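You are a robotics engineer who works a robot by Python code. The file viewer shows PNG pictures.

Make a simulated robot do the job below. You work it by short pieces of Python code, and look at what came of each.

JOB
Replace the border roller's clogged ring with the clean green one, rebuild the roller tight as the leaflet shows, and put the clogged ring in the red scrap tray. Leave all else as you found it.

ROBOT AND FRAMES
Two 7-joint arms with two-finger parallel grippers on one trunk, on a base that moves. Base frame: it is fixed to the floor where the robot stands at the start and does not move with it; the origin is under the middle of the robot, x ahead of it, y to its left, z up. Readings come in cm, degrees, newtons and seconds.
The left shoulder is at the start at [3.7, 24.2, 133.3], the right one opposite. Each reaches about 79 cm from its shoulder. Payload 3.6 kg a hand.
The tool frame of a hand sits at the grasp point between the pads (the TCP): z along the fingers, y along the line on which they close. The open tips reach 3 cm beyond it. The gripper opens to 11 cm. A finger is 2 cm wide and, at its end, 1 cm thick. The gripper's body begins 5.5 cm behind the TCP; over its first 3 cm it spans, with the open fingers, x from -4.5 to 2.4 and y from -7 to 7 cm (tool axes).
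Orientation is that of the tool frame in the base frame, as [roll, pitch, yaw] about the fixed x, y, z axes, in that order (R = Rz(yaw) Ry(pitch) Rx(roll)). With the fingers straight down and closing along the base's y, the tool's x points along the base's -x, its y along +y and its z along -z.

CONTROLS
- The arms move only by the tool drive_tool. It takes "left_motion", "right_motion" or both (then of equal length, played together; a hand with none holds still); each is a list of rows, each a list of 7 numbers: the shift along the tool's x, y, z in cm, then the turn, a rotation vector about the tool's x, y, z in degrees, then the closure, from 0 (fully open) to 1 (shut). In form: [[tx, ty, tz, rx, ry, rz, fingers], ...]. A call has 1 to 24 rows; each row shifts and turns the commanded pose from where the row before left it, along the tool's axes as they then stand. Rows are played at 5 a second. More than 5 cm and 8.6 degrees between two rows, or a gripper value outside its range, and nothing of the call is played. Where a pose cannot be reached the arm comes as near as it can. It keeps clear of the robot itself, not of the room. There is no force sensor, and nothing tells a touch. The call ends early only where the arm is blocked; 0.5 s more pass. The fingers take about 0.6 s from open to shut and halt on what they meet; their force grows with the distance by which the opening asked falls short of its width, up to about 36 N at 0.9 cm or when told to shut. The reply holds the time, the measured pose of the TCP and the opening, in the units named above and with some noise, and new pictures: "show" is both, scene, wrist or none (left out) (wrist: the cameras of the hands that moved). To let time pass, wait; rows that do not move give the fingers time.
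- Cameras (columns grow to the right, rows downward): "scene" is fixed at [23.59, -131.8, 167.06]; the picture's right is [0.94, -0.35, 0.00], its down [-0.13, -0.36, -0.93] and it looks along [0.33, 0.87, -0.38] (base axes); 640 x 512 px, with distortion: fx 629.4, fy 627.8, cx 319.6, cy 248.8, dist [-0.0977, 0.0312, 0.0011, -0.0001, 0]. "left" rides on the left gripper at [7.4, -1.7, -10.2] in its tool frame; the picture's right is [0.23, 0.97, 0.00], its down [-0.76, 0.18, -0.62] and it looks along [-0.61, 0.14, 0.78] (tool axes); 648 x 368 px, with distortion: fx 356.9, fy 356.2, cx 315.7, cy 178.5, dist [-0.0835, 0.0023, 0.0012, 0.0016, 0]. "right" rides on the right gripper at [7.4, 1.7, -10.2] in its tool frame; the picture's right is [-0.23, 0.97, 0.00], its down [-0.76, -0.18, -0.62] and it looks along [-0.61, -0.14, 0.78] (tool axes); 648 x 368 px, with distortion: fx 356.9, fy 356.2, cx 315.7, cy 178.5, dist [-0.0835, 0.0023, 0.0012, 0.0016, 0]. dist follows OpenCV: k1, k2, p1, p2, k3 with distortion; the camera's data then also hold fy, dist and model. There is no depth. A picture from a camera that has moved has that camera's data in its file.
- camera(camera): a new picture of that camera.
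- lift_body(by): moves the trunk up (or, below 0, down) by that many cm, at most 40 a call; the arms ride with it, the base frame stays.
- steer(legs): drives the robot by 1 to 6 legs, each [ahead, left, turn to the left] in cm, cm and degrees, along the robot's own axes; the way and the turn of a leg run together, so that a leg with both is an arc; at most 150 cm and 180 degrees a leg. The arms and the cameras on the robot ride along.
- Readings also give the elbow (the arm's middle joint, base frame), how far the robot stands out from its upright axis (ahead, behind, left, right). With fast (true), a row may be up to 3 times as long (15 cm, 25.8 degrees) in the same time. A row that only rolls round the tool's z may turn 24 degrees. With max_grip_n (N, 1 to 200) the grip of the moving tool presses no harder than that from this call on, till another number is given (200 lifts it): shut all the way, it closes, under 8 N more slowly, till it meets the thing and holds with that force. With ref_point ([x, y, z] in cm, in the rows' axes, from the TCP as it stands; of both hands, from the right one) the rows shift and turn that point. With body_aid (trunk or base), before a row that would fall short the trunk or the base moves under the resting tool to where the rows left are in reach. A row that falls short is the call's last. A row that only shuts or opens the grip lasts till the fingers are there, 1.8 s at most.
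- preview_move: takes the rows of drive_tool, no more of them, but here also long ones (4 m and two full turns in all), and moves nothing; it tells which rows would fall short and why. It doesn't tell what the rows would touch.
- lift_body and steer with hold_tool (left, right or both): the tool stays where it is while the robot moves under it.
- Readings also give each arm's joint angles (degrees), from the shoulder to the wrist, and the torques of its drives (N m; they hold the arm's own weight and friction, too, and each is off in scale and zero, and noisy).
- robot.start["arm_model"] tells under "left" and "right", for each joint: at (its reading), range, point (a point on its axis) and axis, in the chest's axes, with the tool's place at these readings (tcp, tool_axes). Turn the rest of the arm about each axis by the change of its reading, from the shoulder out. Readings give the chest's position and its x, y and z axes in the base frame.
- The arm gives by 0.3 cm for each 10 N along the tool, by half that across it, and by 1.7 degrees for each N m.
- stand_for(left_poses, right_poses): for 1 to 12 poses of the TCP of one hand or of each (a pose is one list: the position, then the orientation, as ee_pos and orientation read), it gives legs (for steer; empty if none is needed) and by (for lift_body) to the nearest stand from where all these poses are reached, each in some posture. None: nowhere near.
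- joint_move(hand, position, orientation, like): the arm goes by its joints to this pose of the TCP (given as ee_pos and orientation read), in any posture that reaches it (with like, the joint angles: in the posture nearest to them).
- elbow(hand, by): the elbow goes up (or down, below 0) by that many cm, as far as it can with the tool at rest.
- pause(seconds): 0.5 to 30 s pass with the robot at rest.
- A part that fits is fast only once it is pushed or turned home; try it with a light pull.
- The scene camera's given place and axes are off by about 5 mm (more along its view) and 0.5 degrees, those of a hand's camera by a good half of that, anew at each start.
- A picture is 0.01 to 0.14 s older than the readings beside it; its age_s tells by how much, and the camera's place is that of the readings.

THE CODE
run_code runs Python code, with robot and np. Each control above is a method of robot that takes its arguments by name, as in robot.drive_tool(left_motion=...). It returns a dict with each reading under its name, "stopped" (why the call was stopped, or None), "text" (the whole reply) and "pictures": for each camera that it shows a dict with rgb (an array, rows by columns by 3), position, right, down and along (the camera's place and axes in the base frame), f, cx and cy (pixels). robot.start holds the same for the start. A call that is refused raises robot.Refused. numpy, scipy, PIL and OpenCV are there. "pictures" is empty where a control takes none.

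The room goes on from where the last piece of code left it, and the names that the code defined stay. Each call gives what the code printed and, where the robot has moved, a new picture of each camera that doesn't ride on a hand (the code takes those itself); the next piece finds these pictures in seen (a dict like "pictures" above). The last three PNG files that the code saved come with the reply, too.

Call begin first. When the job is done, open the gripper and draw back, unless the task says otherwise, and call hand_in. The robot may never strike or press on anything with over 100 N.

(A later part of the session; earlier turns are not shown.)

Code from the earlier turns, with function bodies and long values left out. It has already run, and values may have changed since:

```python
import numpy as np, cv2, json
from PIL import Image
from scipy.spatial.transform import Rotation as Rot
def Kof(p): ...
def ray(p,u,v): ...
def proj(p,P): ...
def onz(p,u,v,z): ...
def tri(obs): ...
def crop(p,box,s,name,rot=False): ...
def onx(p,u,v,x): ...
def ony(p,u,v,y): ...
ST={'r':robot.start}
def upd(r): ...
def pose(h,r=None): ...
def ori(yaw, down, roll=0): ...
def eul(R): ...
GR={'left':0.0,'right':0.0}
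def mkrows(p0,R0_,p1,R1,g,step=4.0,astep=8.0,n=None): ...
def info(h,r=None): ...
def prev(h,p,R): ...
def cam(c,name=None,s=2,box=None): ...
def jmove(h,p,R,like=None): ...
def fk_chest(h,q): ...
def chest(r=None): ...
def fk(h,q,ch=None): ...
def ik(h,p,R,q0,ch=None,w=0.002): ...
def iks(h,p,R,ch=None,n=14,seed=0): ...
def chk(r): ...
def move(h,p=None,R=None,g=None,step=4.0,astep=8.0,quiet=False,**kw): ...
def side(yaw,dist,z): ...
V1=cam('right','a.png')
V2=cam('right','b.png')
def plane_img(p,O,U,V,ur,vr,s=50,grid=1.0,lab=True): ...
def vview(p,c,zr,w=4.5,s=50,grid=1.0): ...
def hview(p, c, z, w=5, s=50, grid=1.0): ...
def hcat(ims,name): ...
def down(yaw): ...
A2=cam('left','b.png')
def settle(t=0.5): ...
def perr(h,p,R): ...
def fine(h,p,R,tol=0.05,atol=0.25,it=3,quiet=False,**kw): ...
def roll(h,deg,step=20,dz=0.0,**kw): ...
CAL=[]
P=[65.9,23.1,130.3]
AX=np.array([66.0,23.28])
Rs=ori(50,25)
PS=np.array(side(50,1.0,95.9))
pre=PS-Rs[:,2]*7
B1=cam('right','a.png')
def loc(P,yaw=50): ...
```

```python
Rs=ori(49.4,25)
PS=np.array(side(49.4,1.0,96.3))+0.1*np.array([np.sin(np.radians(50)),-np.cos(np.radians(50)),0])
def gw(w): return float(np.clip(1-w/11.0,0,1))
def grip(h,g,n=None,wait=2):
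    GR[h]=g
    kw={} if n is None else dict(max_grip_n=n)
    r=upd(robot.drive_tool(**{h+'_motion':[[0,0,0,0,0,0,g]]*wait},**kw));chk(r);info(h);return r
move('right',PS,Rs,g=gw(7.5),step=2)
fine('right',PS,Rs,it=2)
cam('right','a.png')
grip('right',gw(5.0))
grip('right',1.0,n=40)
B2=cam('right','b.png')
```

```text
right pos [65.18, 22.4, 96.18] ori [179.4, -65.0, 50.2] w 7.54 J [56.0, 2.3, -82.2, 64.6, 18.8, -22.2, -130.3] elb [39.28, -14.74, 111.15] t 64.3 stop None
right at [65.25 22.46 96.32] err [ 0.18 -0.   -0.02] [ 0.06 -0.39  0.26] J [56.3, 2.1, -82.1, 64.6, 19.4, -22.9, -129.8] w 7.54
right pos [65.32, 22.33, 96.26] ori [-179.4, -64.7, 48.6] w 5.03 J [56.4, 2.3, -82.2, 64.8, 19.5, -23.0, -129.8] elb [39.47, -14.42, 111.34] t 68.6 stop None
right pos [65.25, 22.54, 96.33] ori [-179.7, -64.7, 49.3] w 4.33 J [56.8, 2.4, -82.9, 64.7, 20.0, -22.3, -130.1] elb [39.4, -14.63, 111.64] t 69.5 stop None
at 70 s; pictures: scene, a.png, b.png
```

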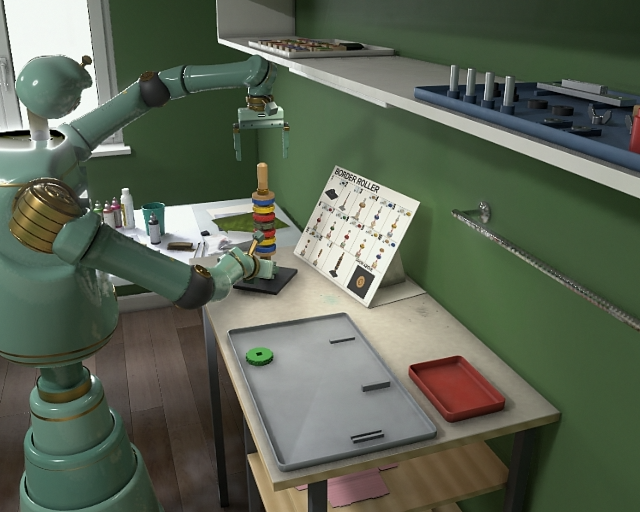

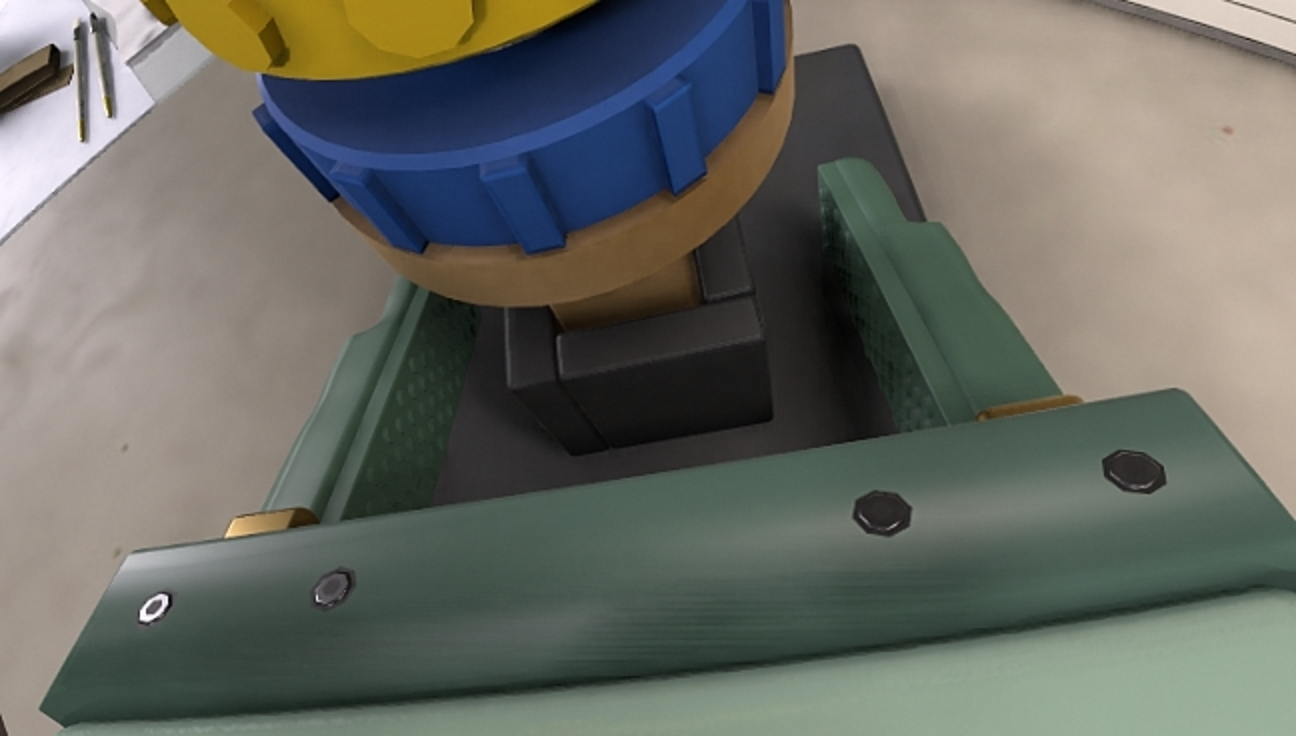

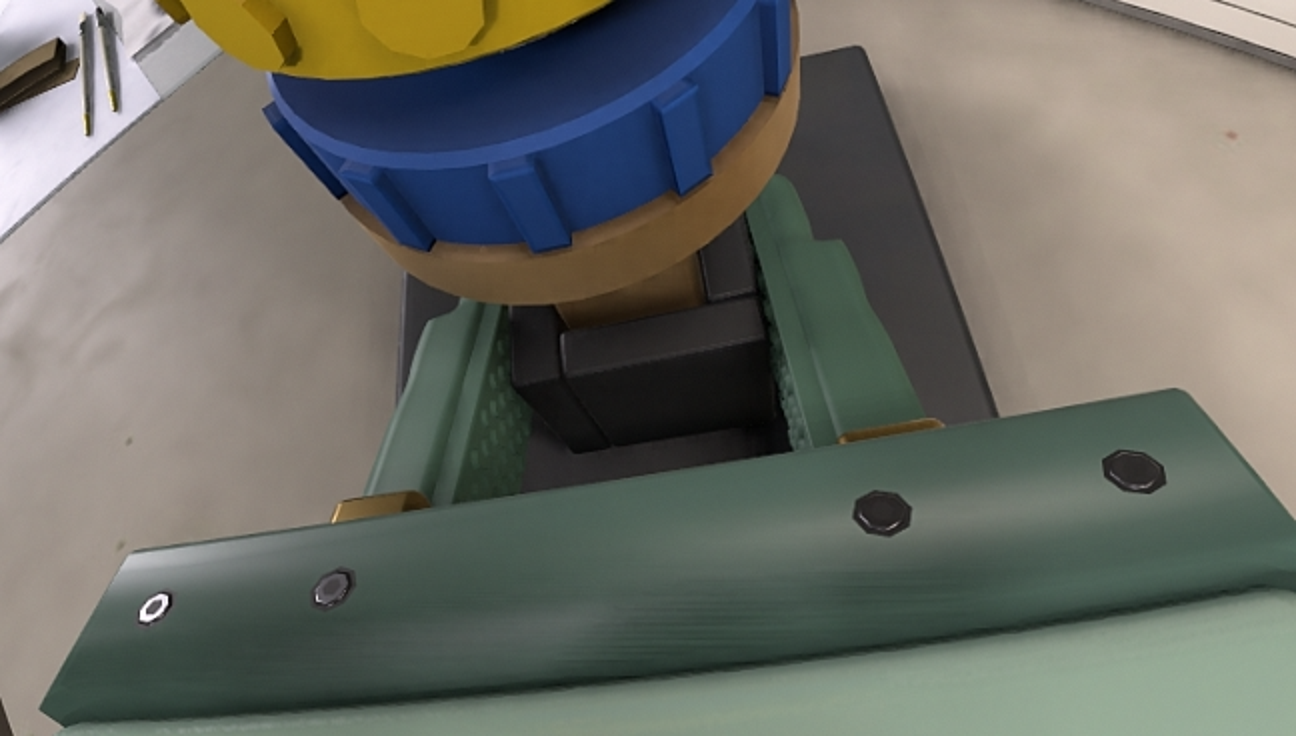

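```python
GR['left']=gw(6)
roll('left',260)
fine('left',[AX[0],AX[1],130],down(0),it=1)
fine('left',[AX[0],AX[1],124.0],down(0),step=2)
C0_=cam('left','a.png')
grip('left',gw(3.4))
grip('left',1.0,n=30)
C1=cam('left','b.png')
print(ST['r']['left_joint torques'])
```

```text
left at [ 66.05  23.32 129.96] err [-0.05 -0.04  0.04] [-0.2  0.1 -0.1] J [108.3, 17.0, -77.5, 55.9, 150.6, -145.6, -80.7] w 5.95
left at [ 66.05  23.27 123.86] err [-0.05  0.01  0.14] [ 0.3 -0.2 -0.2] J [99.6, 20.4, -74.2, 64.2, 140.9, -139.0, -82.2] w 5.95
left pos [66.1, 23.25, 123.85] ori [179.7, 0.3, 0.2] w 3.45 J [99.6, 20.3, -74.2, 63.9, 140.9, -139.1, -82.4] elb [44.29, 40.38, 133.93] t 79.5 stop None
left pos [65.99, 23.09, 123.79] ori [179.8, 0.3, 0.2] w 2.6 J [99.7, 20.3, -74.3, 64.1, 140.9, -139.1, -82.2] elb [44.35, 40.22, 134.23] t 80.4 stop None
[19.39, 0.37, 6.19, -1.05, -0.18, -0.35, 0.07]
at 80 s; pictures: scene, a.png, b.png
```

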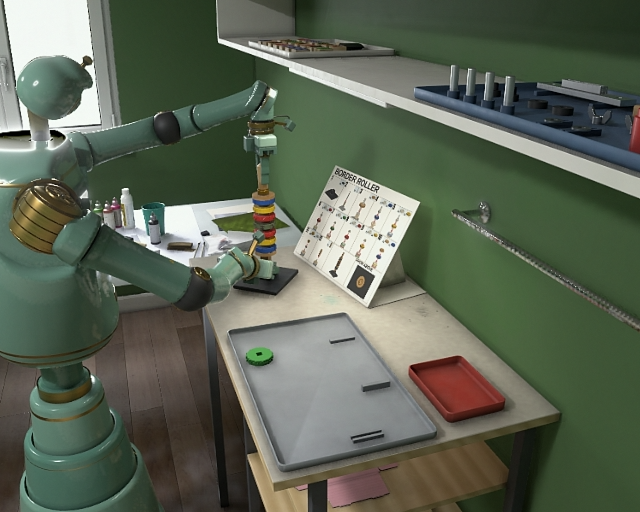

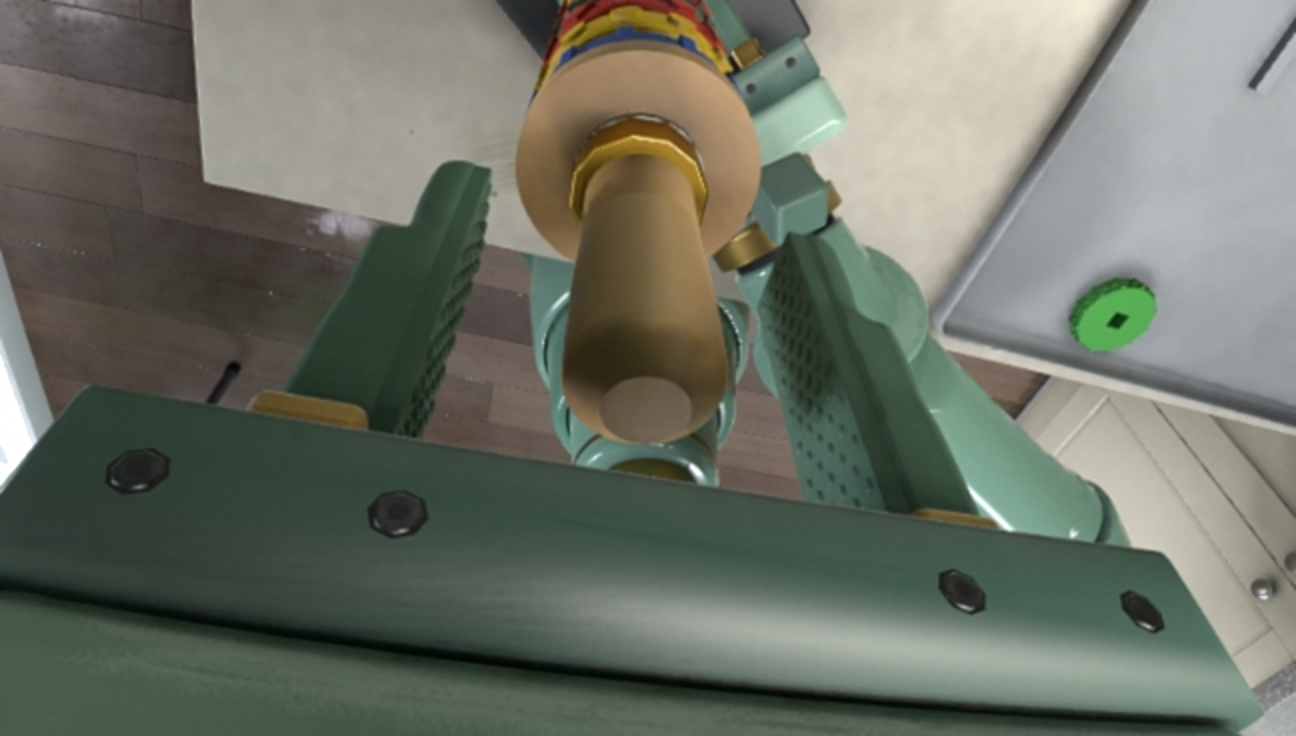

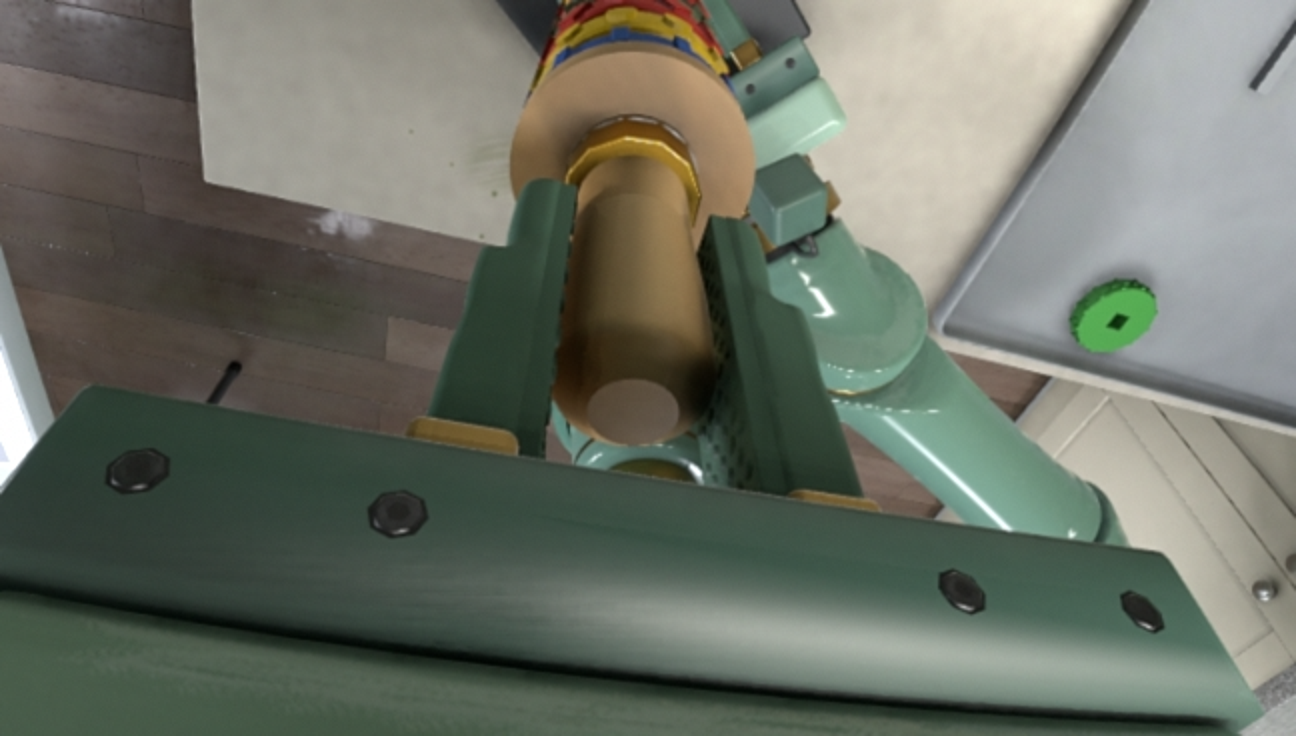

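```python
hcat([hview(c,AX,126,2,80,0.5) for c in (C0_,C1)]+[hview(c,AX,117.8,4,40,1) for c in (C0_,C1)],'a.png')
def st(h='left'):
    r=ST['r'];print(r[h+'_ee_pos'],r[h+'_orientation'],r[h+'_gripper_width'],'J7',r[h+'_joint angles'][6],'T',r[h+'_joint torques'])
for i in range(4):
    roll('left',-8,step=4);st()
st('right')
C2=cam('left','b.png')
```

```text
[65.99, 23.18, 123.94] [179.8, 0.3, 8.0] 2.6 J7 -75.9 T [18.82, 0.37, 6.71, -0.77, -0.29, -0.1, 0.14]
[66.05, 23.28, 123.92] [179.7, 0.5, 15.8] 2.6 J7 -69.6 T [19.77, 0.78, 6.08, -1.59, -0.16, -0.15, 0.15]
[66.0, 23.28, 123.93] [179.9, 0.5, 23.8] 2.6 J7 -62.8 T [19.68, 0.71, 6.63, -1.37, -0.31, -0.14, 0.2]
[66.0, 23.23, 123.86] [179.8, 0.3, 32.0] 2.59 J7 -55.5 T [19.41, 0.15, 6.57, -1.6, 0.11, -0.19, 0.12]
[65.39, 22.22, 96.38] [-180.0, -64.6, 49.2] 4.33 J7 -130.4 T [14.48, -7.62, 6.72, 5.62, -0.51, 1.06, 0.27]
at 84 s; pictures: scene, a.png, b.png
```

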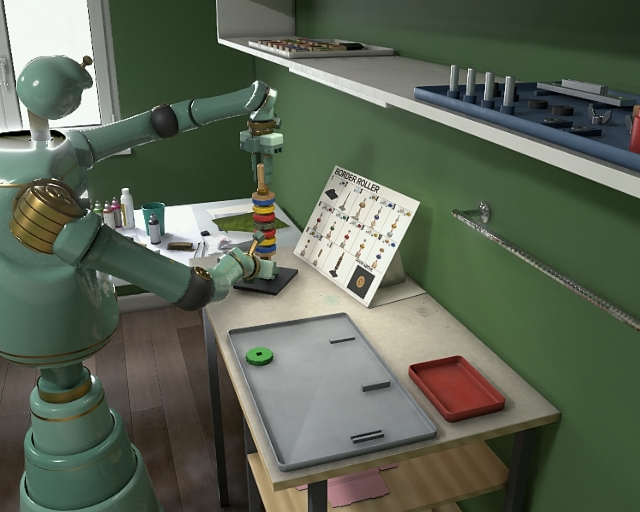

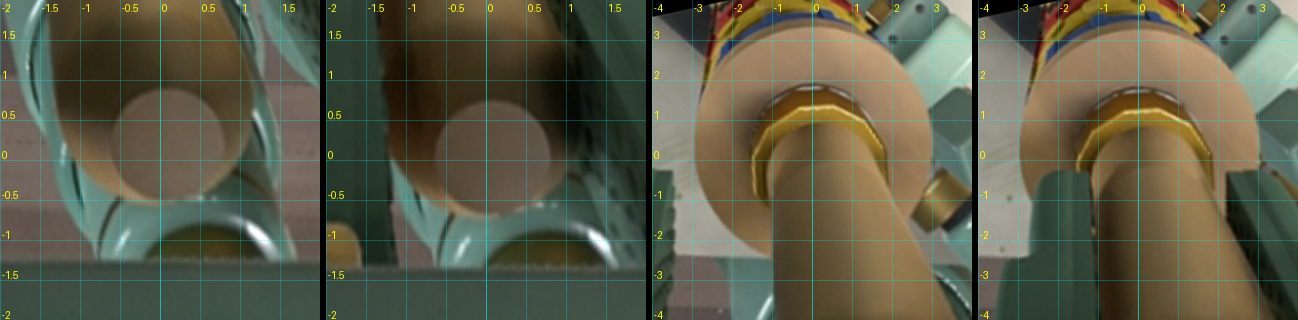

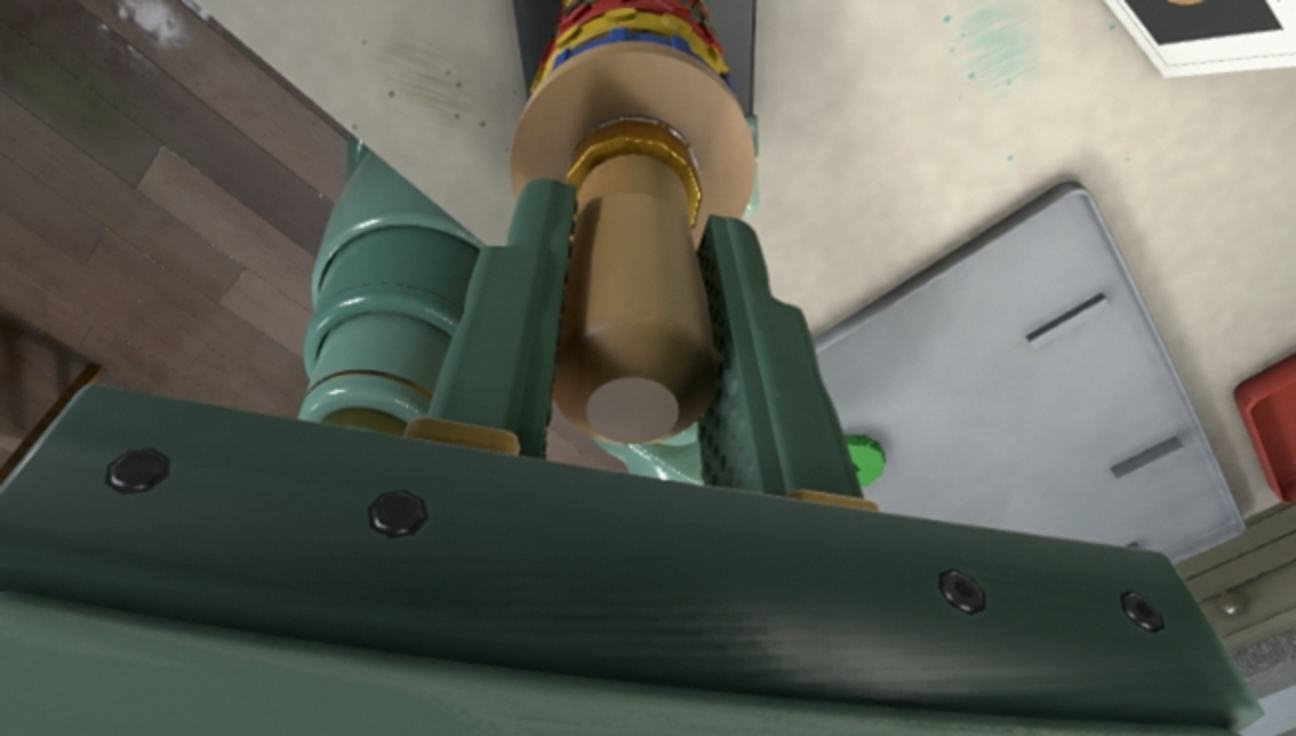

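```python
B3=cam('right')
settle();st('right');print(ST['r']['chest position'],ST['r']['robot x, y, heading'])
a=B2['rgb'].astype(float);b=B3['rgb'].astype(float)
Image.fromarray(np.dstack([a.mean(2),b.mean(2),b.mean(2)]).astype('u1')).resize((1296,736),Image.BICUBIC).save('a.png')
print(B2['position'],B3['position'])
```

```text
[65.39, 22.22, 96.38] [-180.0, -64.6, 49.2] 4.33 J7 -130.3 T [14.75, -7.25, 6.53, 5.83, -0.38, 1.02, 0.25]
[12.38, 7.99, 130.15] [9.85, 8.15, -0.2]
[ 62.73  16.84 107.33] [ 62.67  16.52 107.38]
at 84 s; pictures: scene, a.png
```

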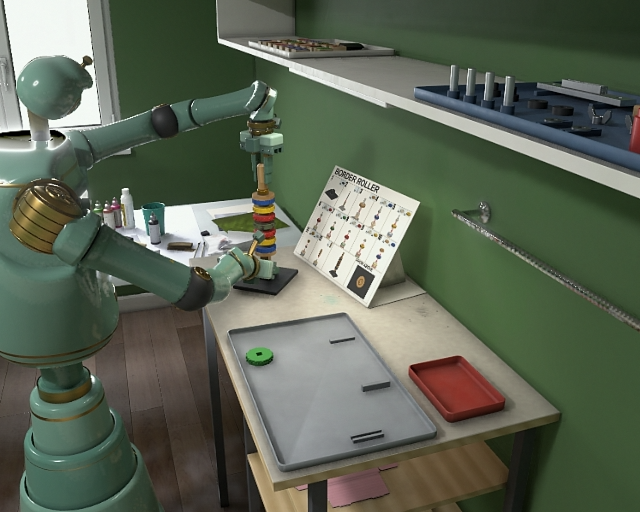

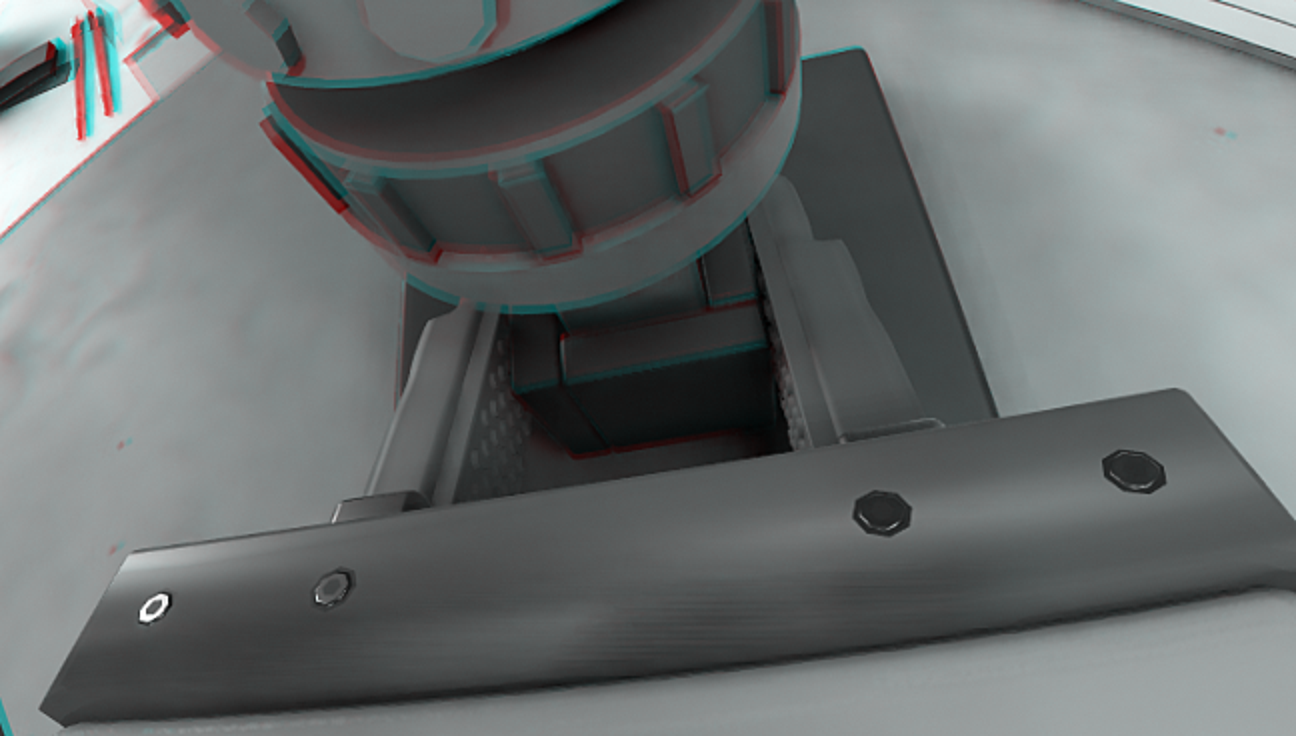

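```python
for i in range(3):
    roll('left',-60,step=10);st()
st('right')
C3=cam('left')
sc=cam('scene')
hcat([Image.fromarray(c['rgb']).crop((230,0,400,240)).resize((680,960),Image.BICUBIC) for c in (C2,C3)],'a.png')
```

```text
[66.03, 23.25, 123.89] [-180.0, 0.1, 91.9] 2.58 J7 -4.4 T [20.15, -0.04, 6.85, -3.24, -0.05, 0.01, 0.11]
[66.05, 23.12, 123.9] [-179.6, -0.3, 151.8] 2.58 J7 46.8 T [19.35, 0.33, 5.78, -4.5, -0.11, -0.04, 0.15]
[66.02, 23.07, 123.9] [179.9, -0.3, -148.1] 2.59 J7 105.5 T [17.59, 0.66, 4.93, -3.62, -0.1, -0.04, 0.15]
[65.38, 22.22, 96.38] [-179.9, -64.7, 49.0] 4.26 J7 -130.5 T [14.52, -7.92, 6.97, 6.46, -0.8, 0.93, 0.04]
at 89 s; pictures: scene, a.png
```

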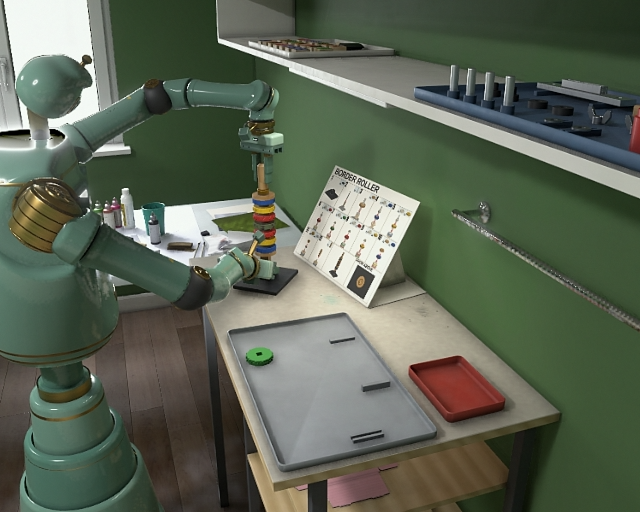

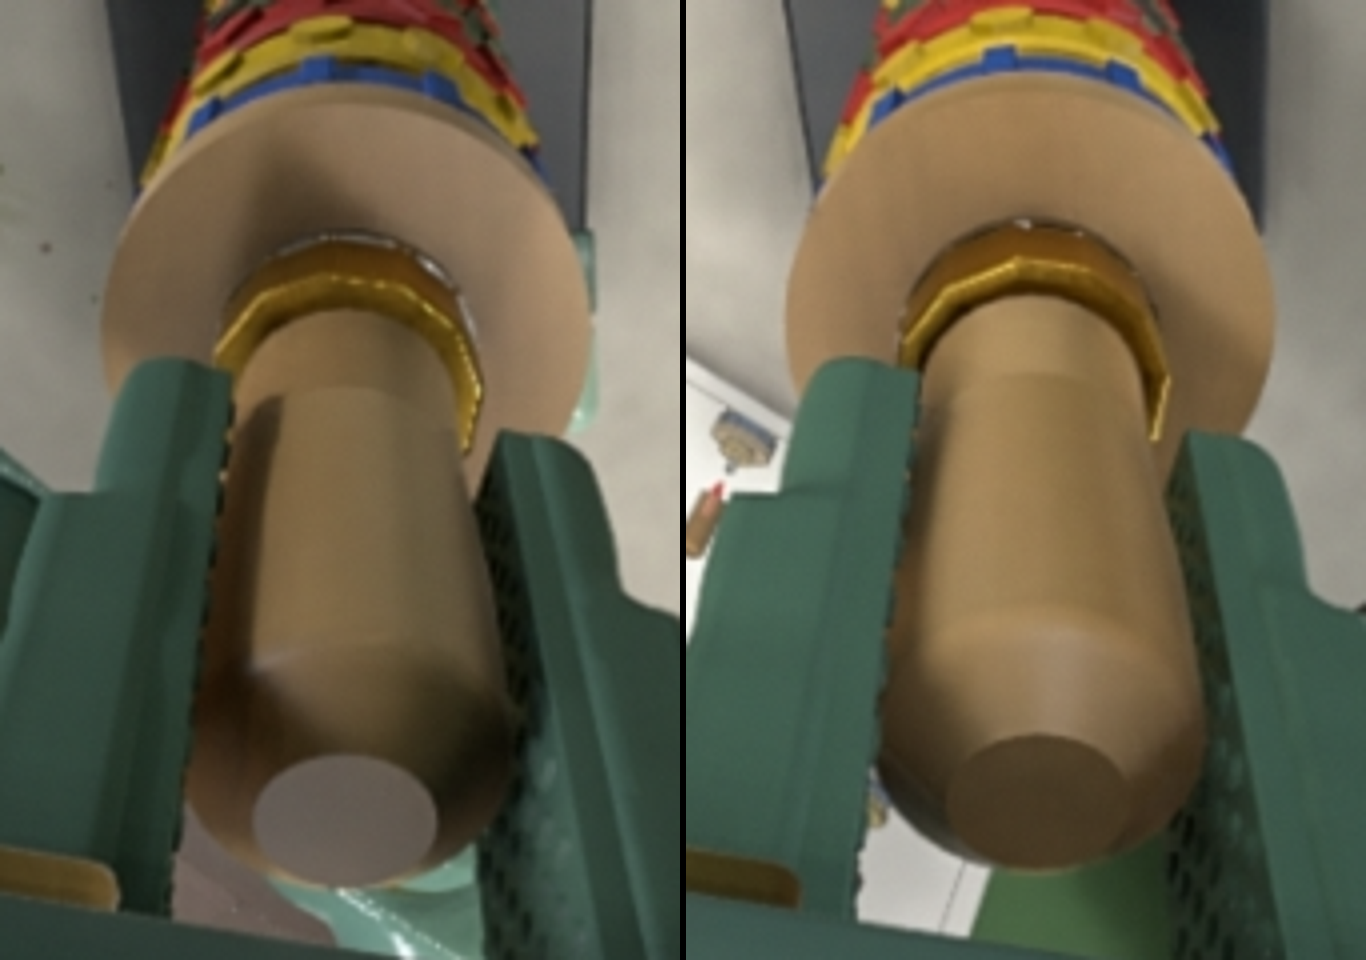

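```python
B4=cam('right')
def rel(h,d,step=0.3,**kw):
    # shift by d in base axes
    p,R=pose(h);d=np.array(d,float);n=max(1,int(np.ceil(np.linalg.norm(d)/step)))
    t=R.T@d/n
    rows=[[*map(float,t),0,0,0,GR[h]]]*n
    for i in range(0,n,24):
        r=upd(robot.drive_tool(**{h+'_motion':rows[i:i+24]},**kw));chk(r)
        if r['stopped']: print('STOP',r['stopped']);break
    return r
rel('left',[0,0,0.6],0.15);st()
B5=cam('right');C4=cam('left')
hcat([Image.fromarray(c['rgb']).crop((230,0,400,240)).resize((680,960),Image.BICUBIC) for c in (C3,C4)],'a.png')
def anag(a,b,name):
    a=a['rgb'].astype(float).mean(2);b=b['rgb'].astype(float).mean(2)
    Image.fromarray(np.dstack([a,b,b]).astype('u1')).resize((1296,736),Image.BICUBIC).save(name)
anag(B4,B5,'b.png')
```

```text
[66.04, 23.24, 124.3] [179.8, -0.4, -148.1] 2.59 J7 105.7 T [22.09, 0.47, 7.7, -5.03, 0.16, -0.04, 0.0]
at 90 s; pictures: scene, a.png, b.png
```

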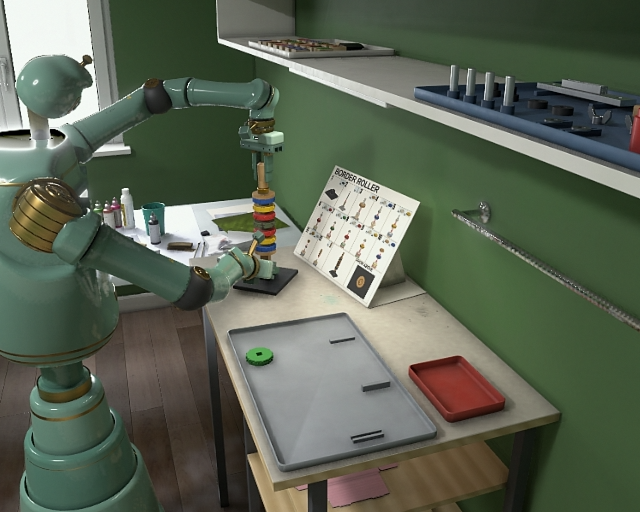

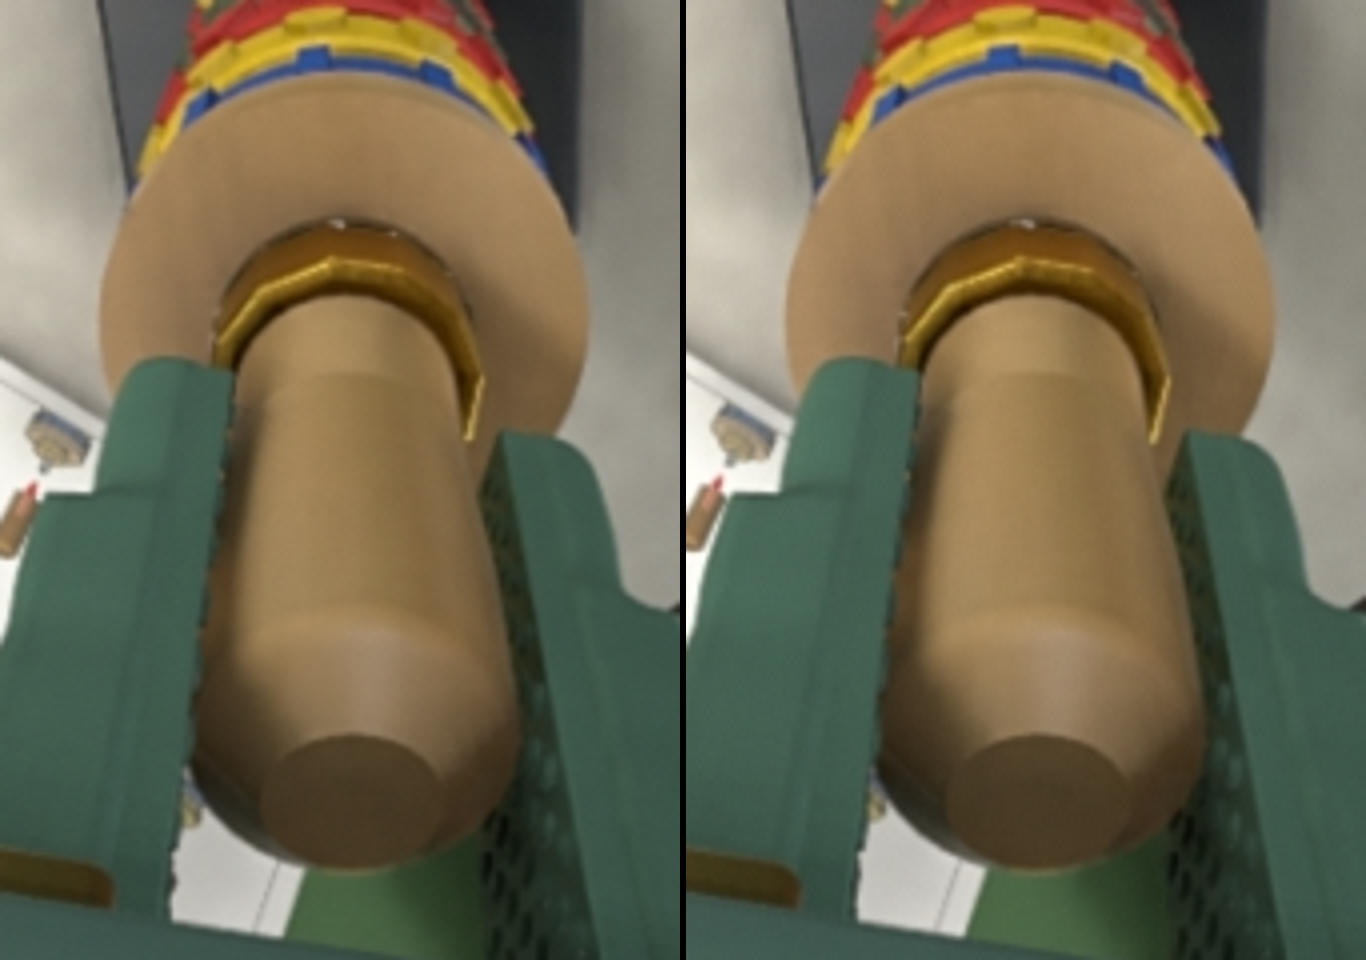

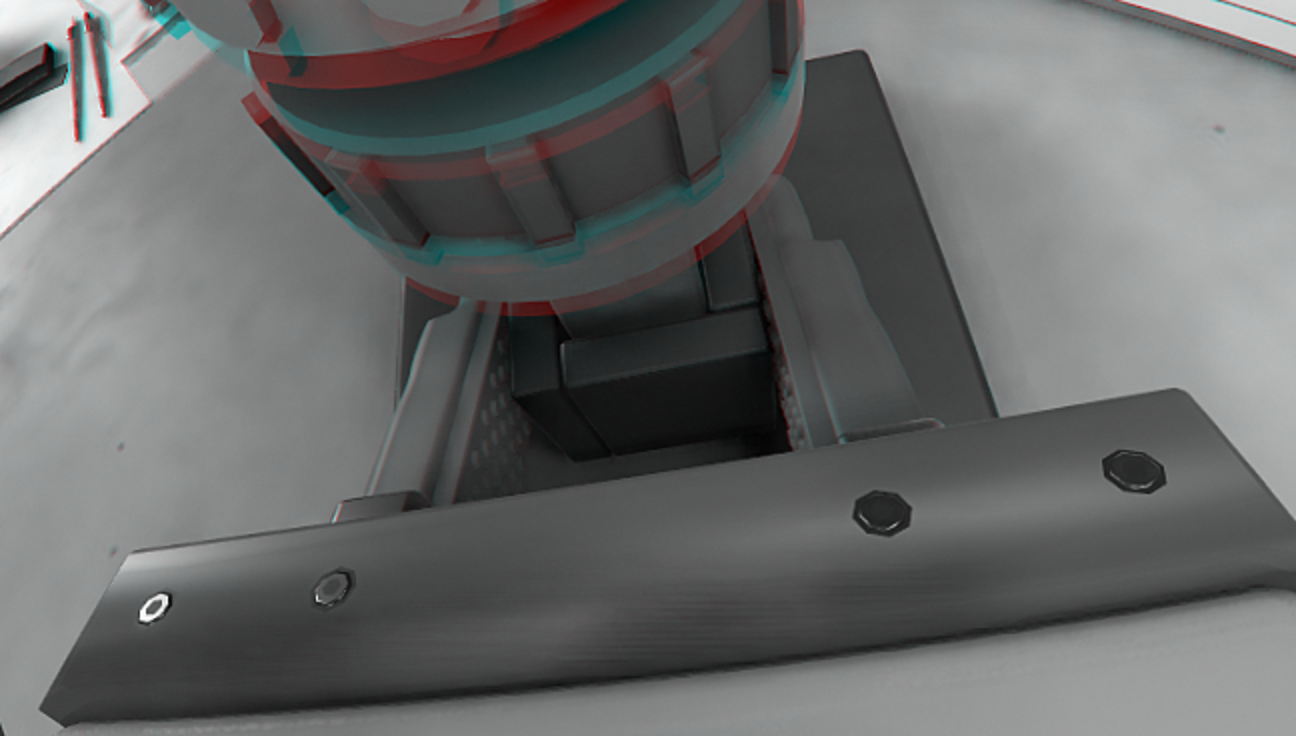

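```python
rel('left',[0,0,-0.6],0.15);st()
grip('left',gw(5))
grip('right',gw(9))
p,R=pose('right')
move('right',p-R[:,2]*9+[0,0,1],R,step=3)
move('right',side(50,13,110),ori(50,0))
fine('right',side(50,11,115.5),ori(50,-22),it=1)
D1=cam('right','b.png')
hcat([vview(V2,AX,(115,123),3,100),vview(D1,AX,(115,123),3,100)],'a.png')
```

```text
[66.06, 23.23, 123.98] [-179.9, -0.3, -148.1] 2.59 J7 105.6 T [18.15, -0.03, 5.56, -3.93, 0.15, -0.09, 0.1]
left pos [66.04, 23.24, 123.94] ori [179.9, -0.5, -148.1] w 4.98 J [119.7, 18.9, -114.2, 64.1, 153.0, -107.1, 105.7] elb [42.08, 39.64, 142.43] t 92.1 stop None
right pos [65.41, 22.43, 96.31] ori [179.9, -64.7, 49.3] w 8.99 J [56.0, 2.1, -81.9, 64.4, 19.4, -22.7, -130.5] elb [38.89, -14.4, 111.29] t 93.1 stop None
right pos [60.06, 16.29, 101.17] ori [179.9, -64.7, 49.2] w 8.99 J [53.8, 18.8, -79.2, 95.1, 22.3, -39.1, -124.3] elb [37.89, -23.42, 111.12] t 94.4 stop None
right pos [57.67, 13.14, 109.97] ori [-106.5, -89.4, -23.5] w 8.99 J [37.3, 24.2, -61.6, 108.4, -5.9, -22.4, -122.4] elb [31.63, -26.62, 106.44] t 95.6 stop None
right at [ 59.06  14.89 115.53] err [-0.13 -0.04 -0.03] [-0.33  0.53  0.24] J [24.3, 6.7, -42.2, 98.5, -30.0, 6.4, -132.2] w 8.99
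view dir 53.4 U [ 0.8 -0.6  0. ] cam [ 52.37   4.91 122.13]
view dir 53.9 U [ 0.81 -0.59  0.  ] cam [ 52.26   4.45 118.33]
at 98 s; pictures: scene, b.png, a.png
```

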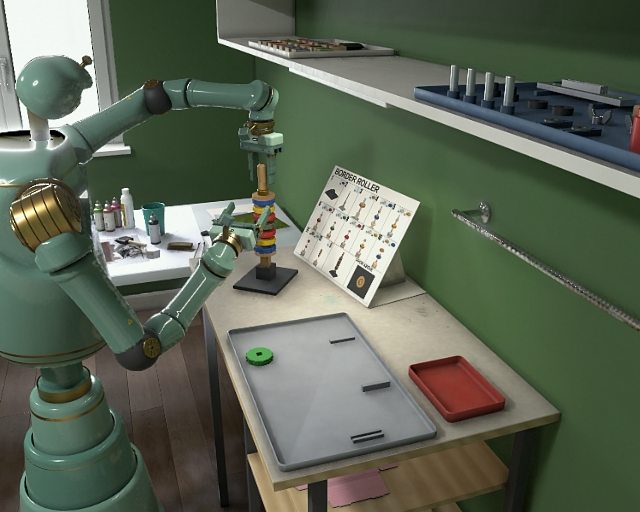

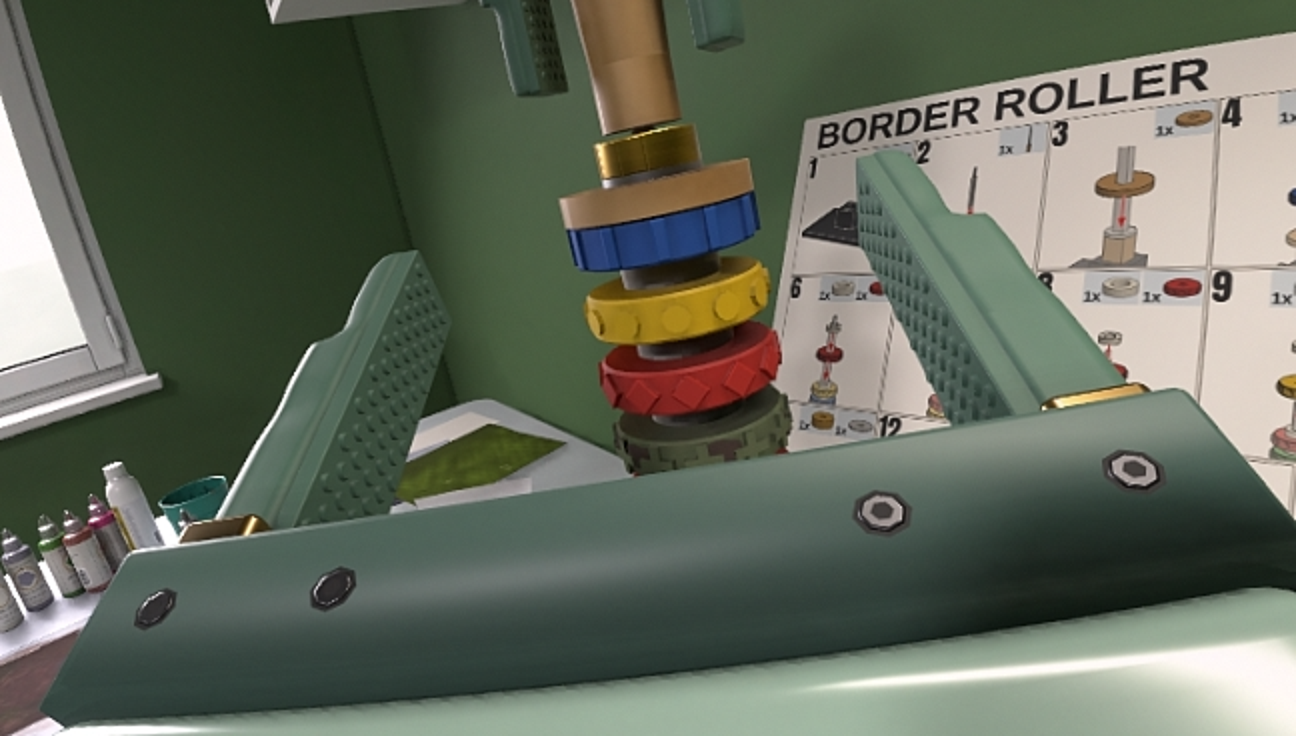

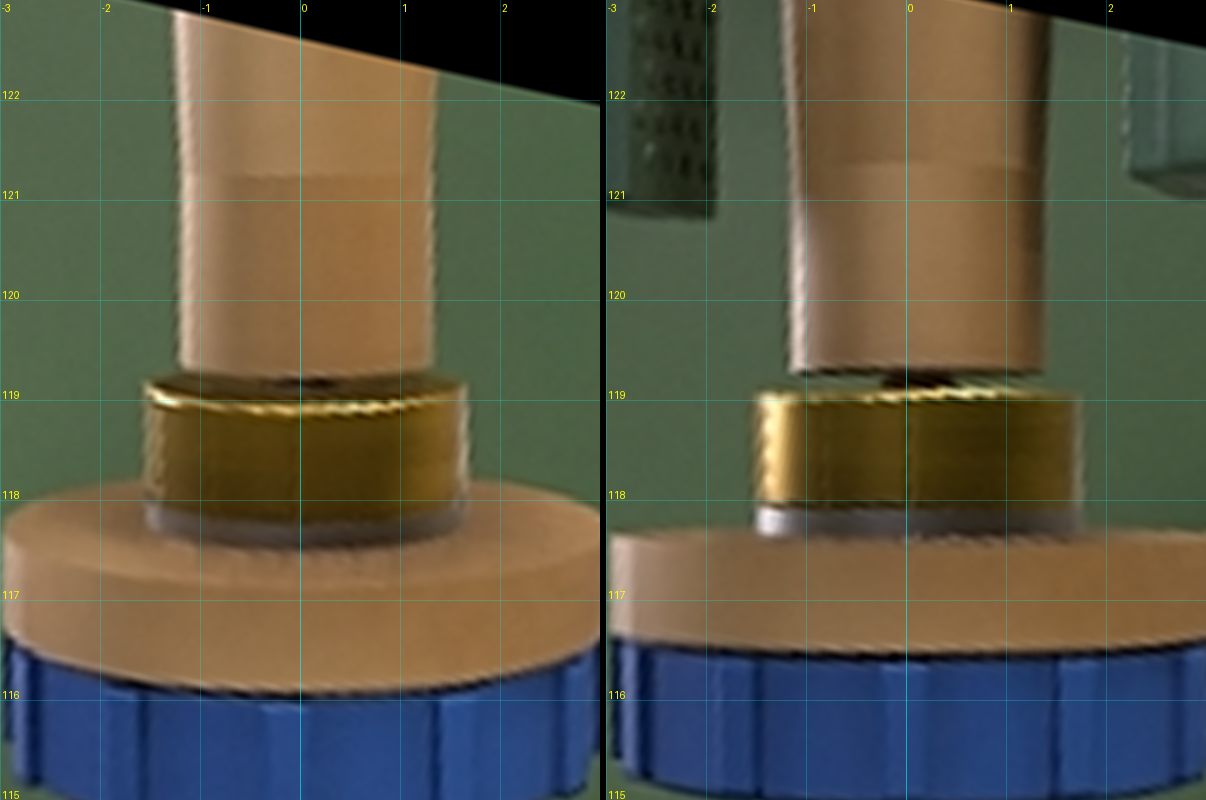

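```python
roll('left',240)
fine('left',[66.05,23.2,124.0],down(-28),it=2)
grip('left',gw(3.4));grip('left',1.0,n=15)
D2=cam('right')
for i in range(4):
    roll('left',-70,step=12);st()
grip('left',gw(5))
D3=cam('right')
hcat([vview(c,AX,(116,123),2.2,100) for c in (D1,D2,D3)],'a.png')
```

```text
left at [ 66.19  23.09 123.99] err [-0.14  0.11  0.01] [0.05 0.09 0.1 ] J [97.4, 19.5, -69.8, 64.2, 140.1, -143.4, -107.2] w 4.98
left pos [65.99, 23.13, 123.97] ori [-180.0, -0.1, -28.1] w 3.37 J [97.5, 19.6, -69.9, 64.3, 140.3, -143.5, -107.1] elb [44.68, 40.14, 133.25] t 104.6 stop None
left pos [65.97, 23.1, 123.94] ori [-180.0, 0.0, -28.1] w 2.61 J [97.5, 19.6, -70.0, 64.4, 140.4, -143.5, -107.0] elb [44.68, 40.14, 133.25] t 105.6 stop None
[66.14, 23.12, 123.88] [179.6, 0.1, 41.9] 2.61 J7 -49.2 T [19.5, 0.34, 6.49, -1.74, 0.07, 0.1, 0.14]
[66.12, 23.08, 123.91] [180.0, 0.1, 111.9] 2.62 J7 11.6 T [18.14, -0.48, 5.65, -3.56, -0.03, 0.18, 0.11]
[66.06, 22.96, 123.9] [-179.9, -0.2, -178.1] 2.62 J7 77.2 T [18.45, 0.21, 5.89, -4.35, -0.03, 0.04, 0.12]
[65.97, 23.19, 123.88] [179.9, -0.2, -108.2] 2.61 J7 145.1 T [19.16, -0.54, 5.94, -4.42, 0.14, 0.15, 0.11]
left pos [65.97, 23.15, 123.88] ori [179.8, -0.2, -108.2] w 5.0 J [120.2, 18.4, -115.0, 63.9, 153.4, -106.4, 145.1] elb [42.32, 39.52, 142.68] t 112.9 stop None
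view dir 53.9 U [ 0.81 -0.59  0.  ] cam [ 52.26   4.45 118.33]
view dir 53.9 U [ 0.81 -0.59  0.  ] cam [ 52.28   4.44 118.33]
view dir 53.9 U [ 0.81 -0.59  0.  ] cam [ 52.26   4.45 118.33]
at 113 s; pictures: scene, a.png
```

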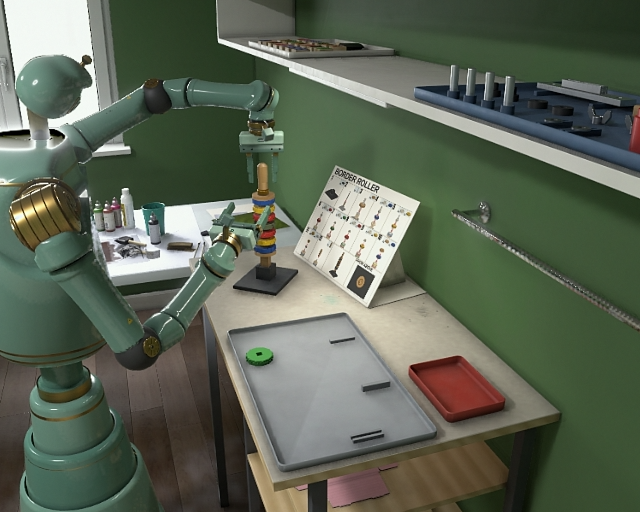

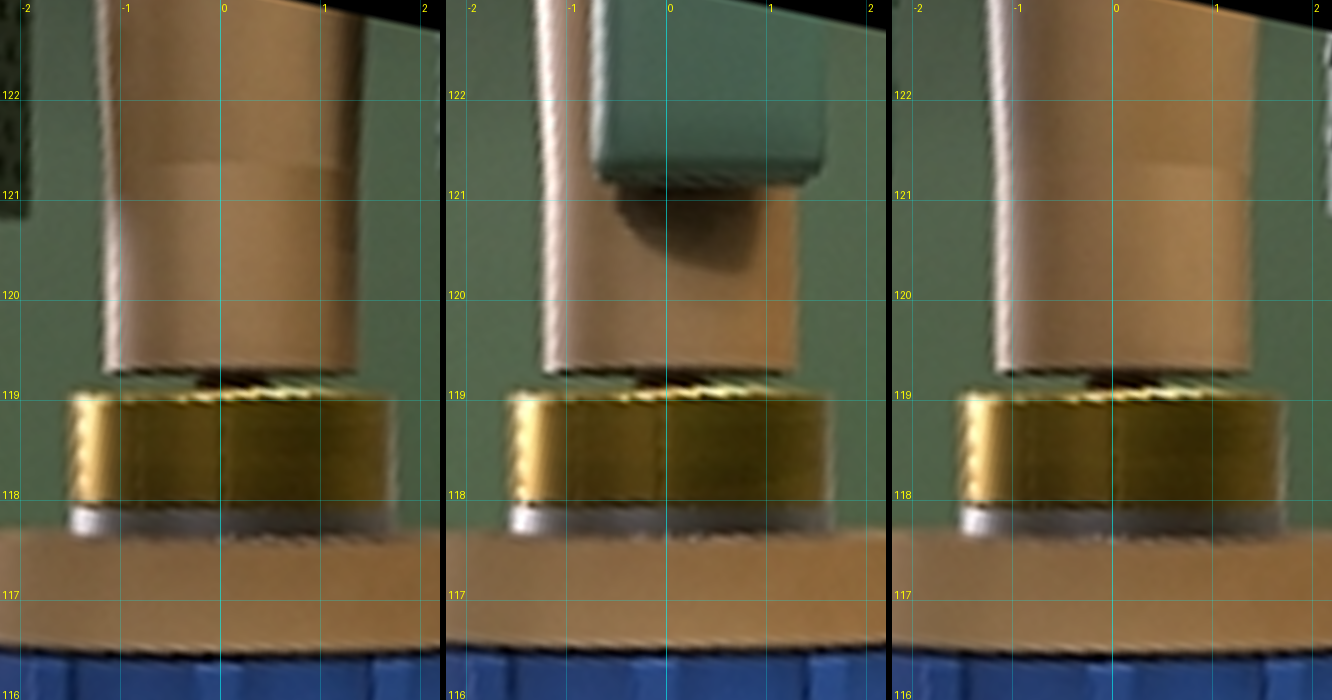

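```python
roll('left',112)
fine('left',[66.05,23.22,124.0],down(140),it=2)
E0=cam('left')
hcat([hview(E0,AX,126,2,80,0.5),hview(E0,AX,117.65,4,40,1)],'a.png')
GR['right']=gw(9)
move('right',side(50,9,116.5),ori(50,0))
fine('right',np.array(side(50,1.0,116.5))+[0.04,-0.04,0],ori(50,0),step=2,it=2)
E1=cam('right','b.png')
```

```text
left at [ 65.83  23.29 124.18] err [ 0.22 -0.07 -0.18] [-0.22  0.05 -0.1 ] J [106.4, 21.5, -87.2, 64.9, 142.8, -127.4, 50.1] w 5.0
right pos [60.01, 16.28, 116.57] ori [-121.8, -89.5, -8.5] w 8.99 J [50.3, 20.0, -65.1, 107.3, 4.9, -32.1, -119.2] elb [37.19, -24.38, 110.25] t 118.1 stop None
right at [ 65.38  22.64 116.58] err [ 0.02 -0.17 -0.08] [0.36 0.35 0.1 ] J [56.9, 7.0, -66.8, 86.2, 1.7, -24.2, -120.3] w 8.99
at 122 s; pictures: scene, a.png, b.png
```

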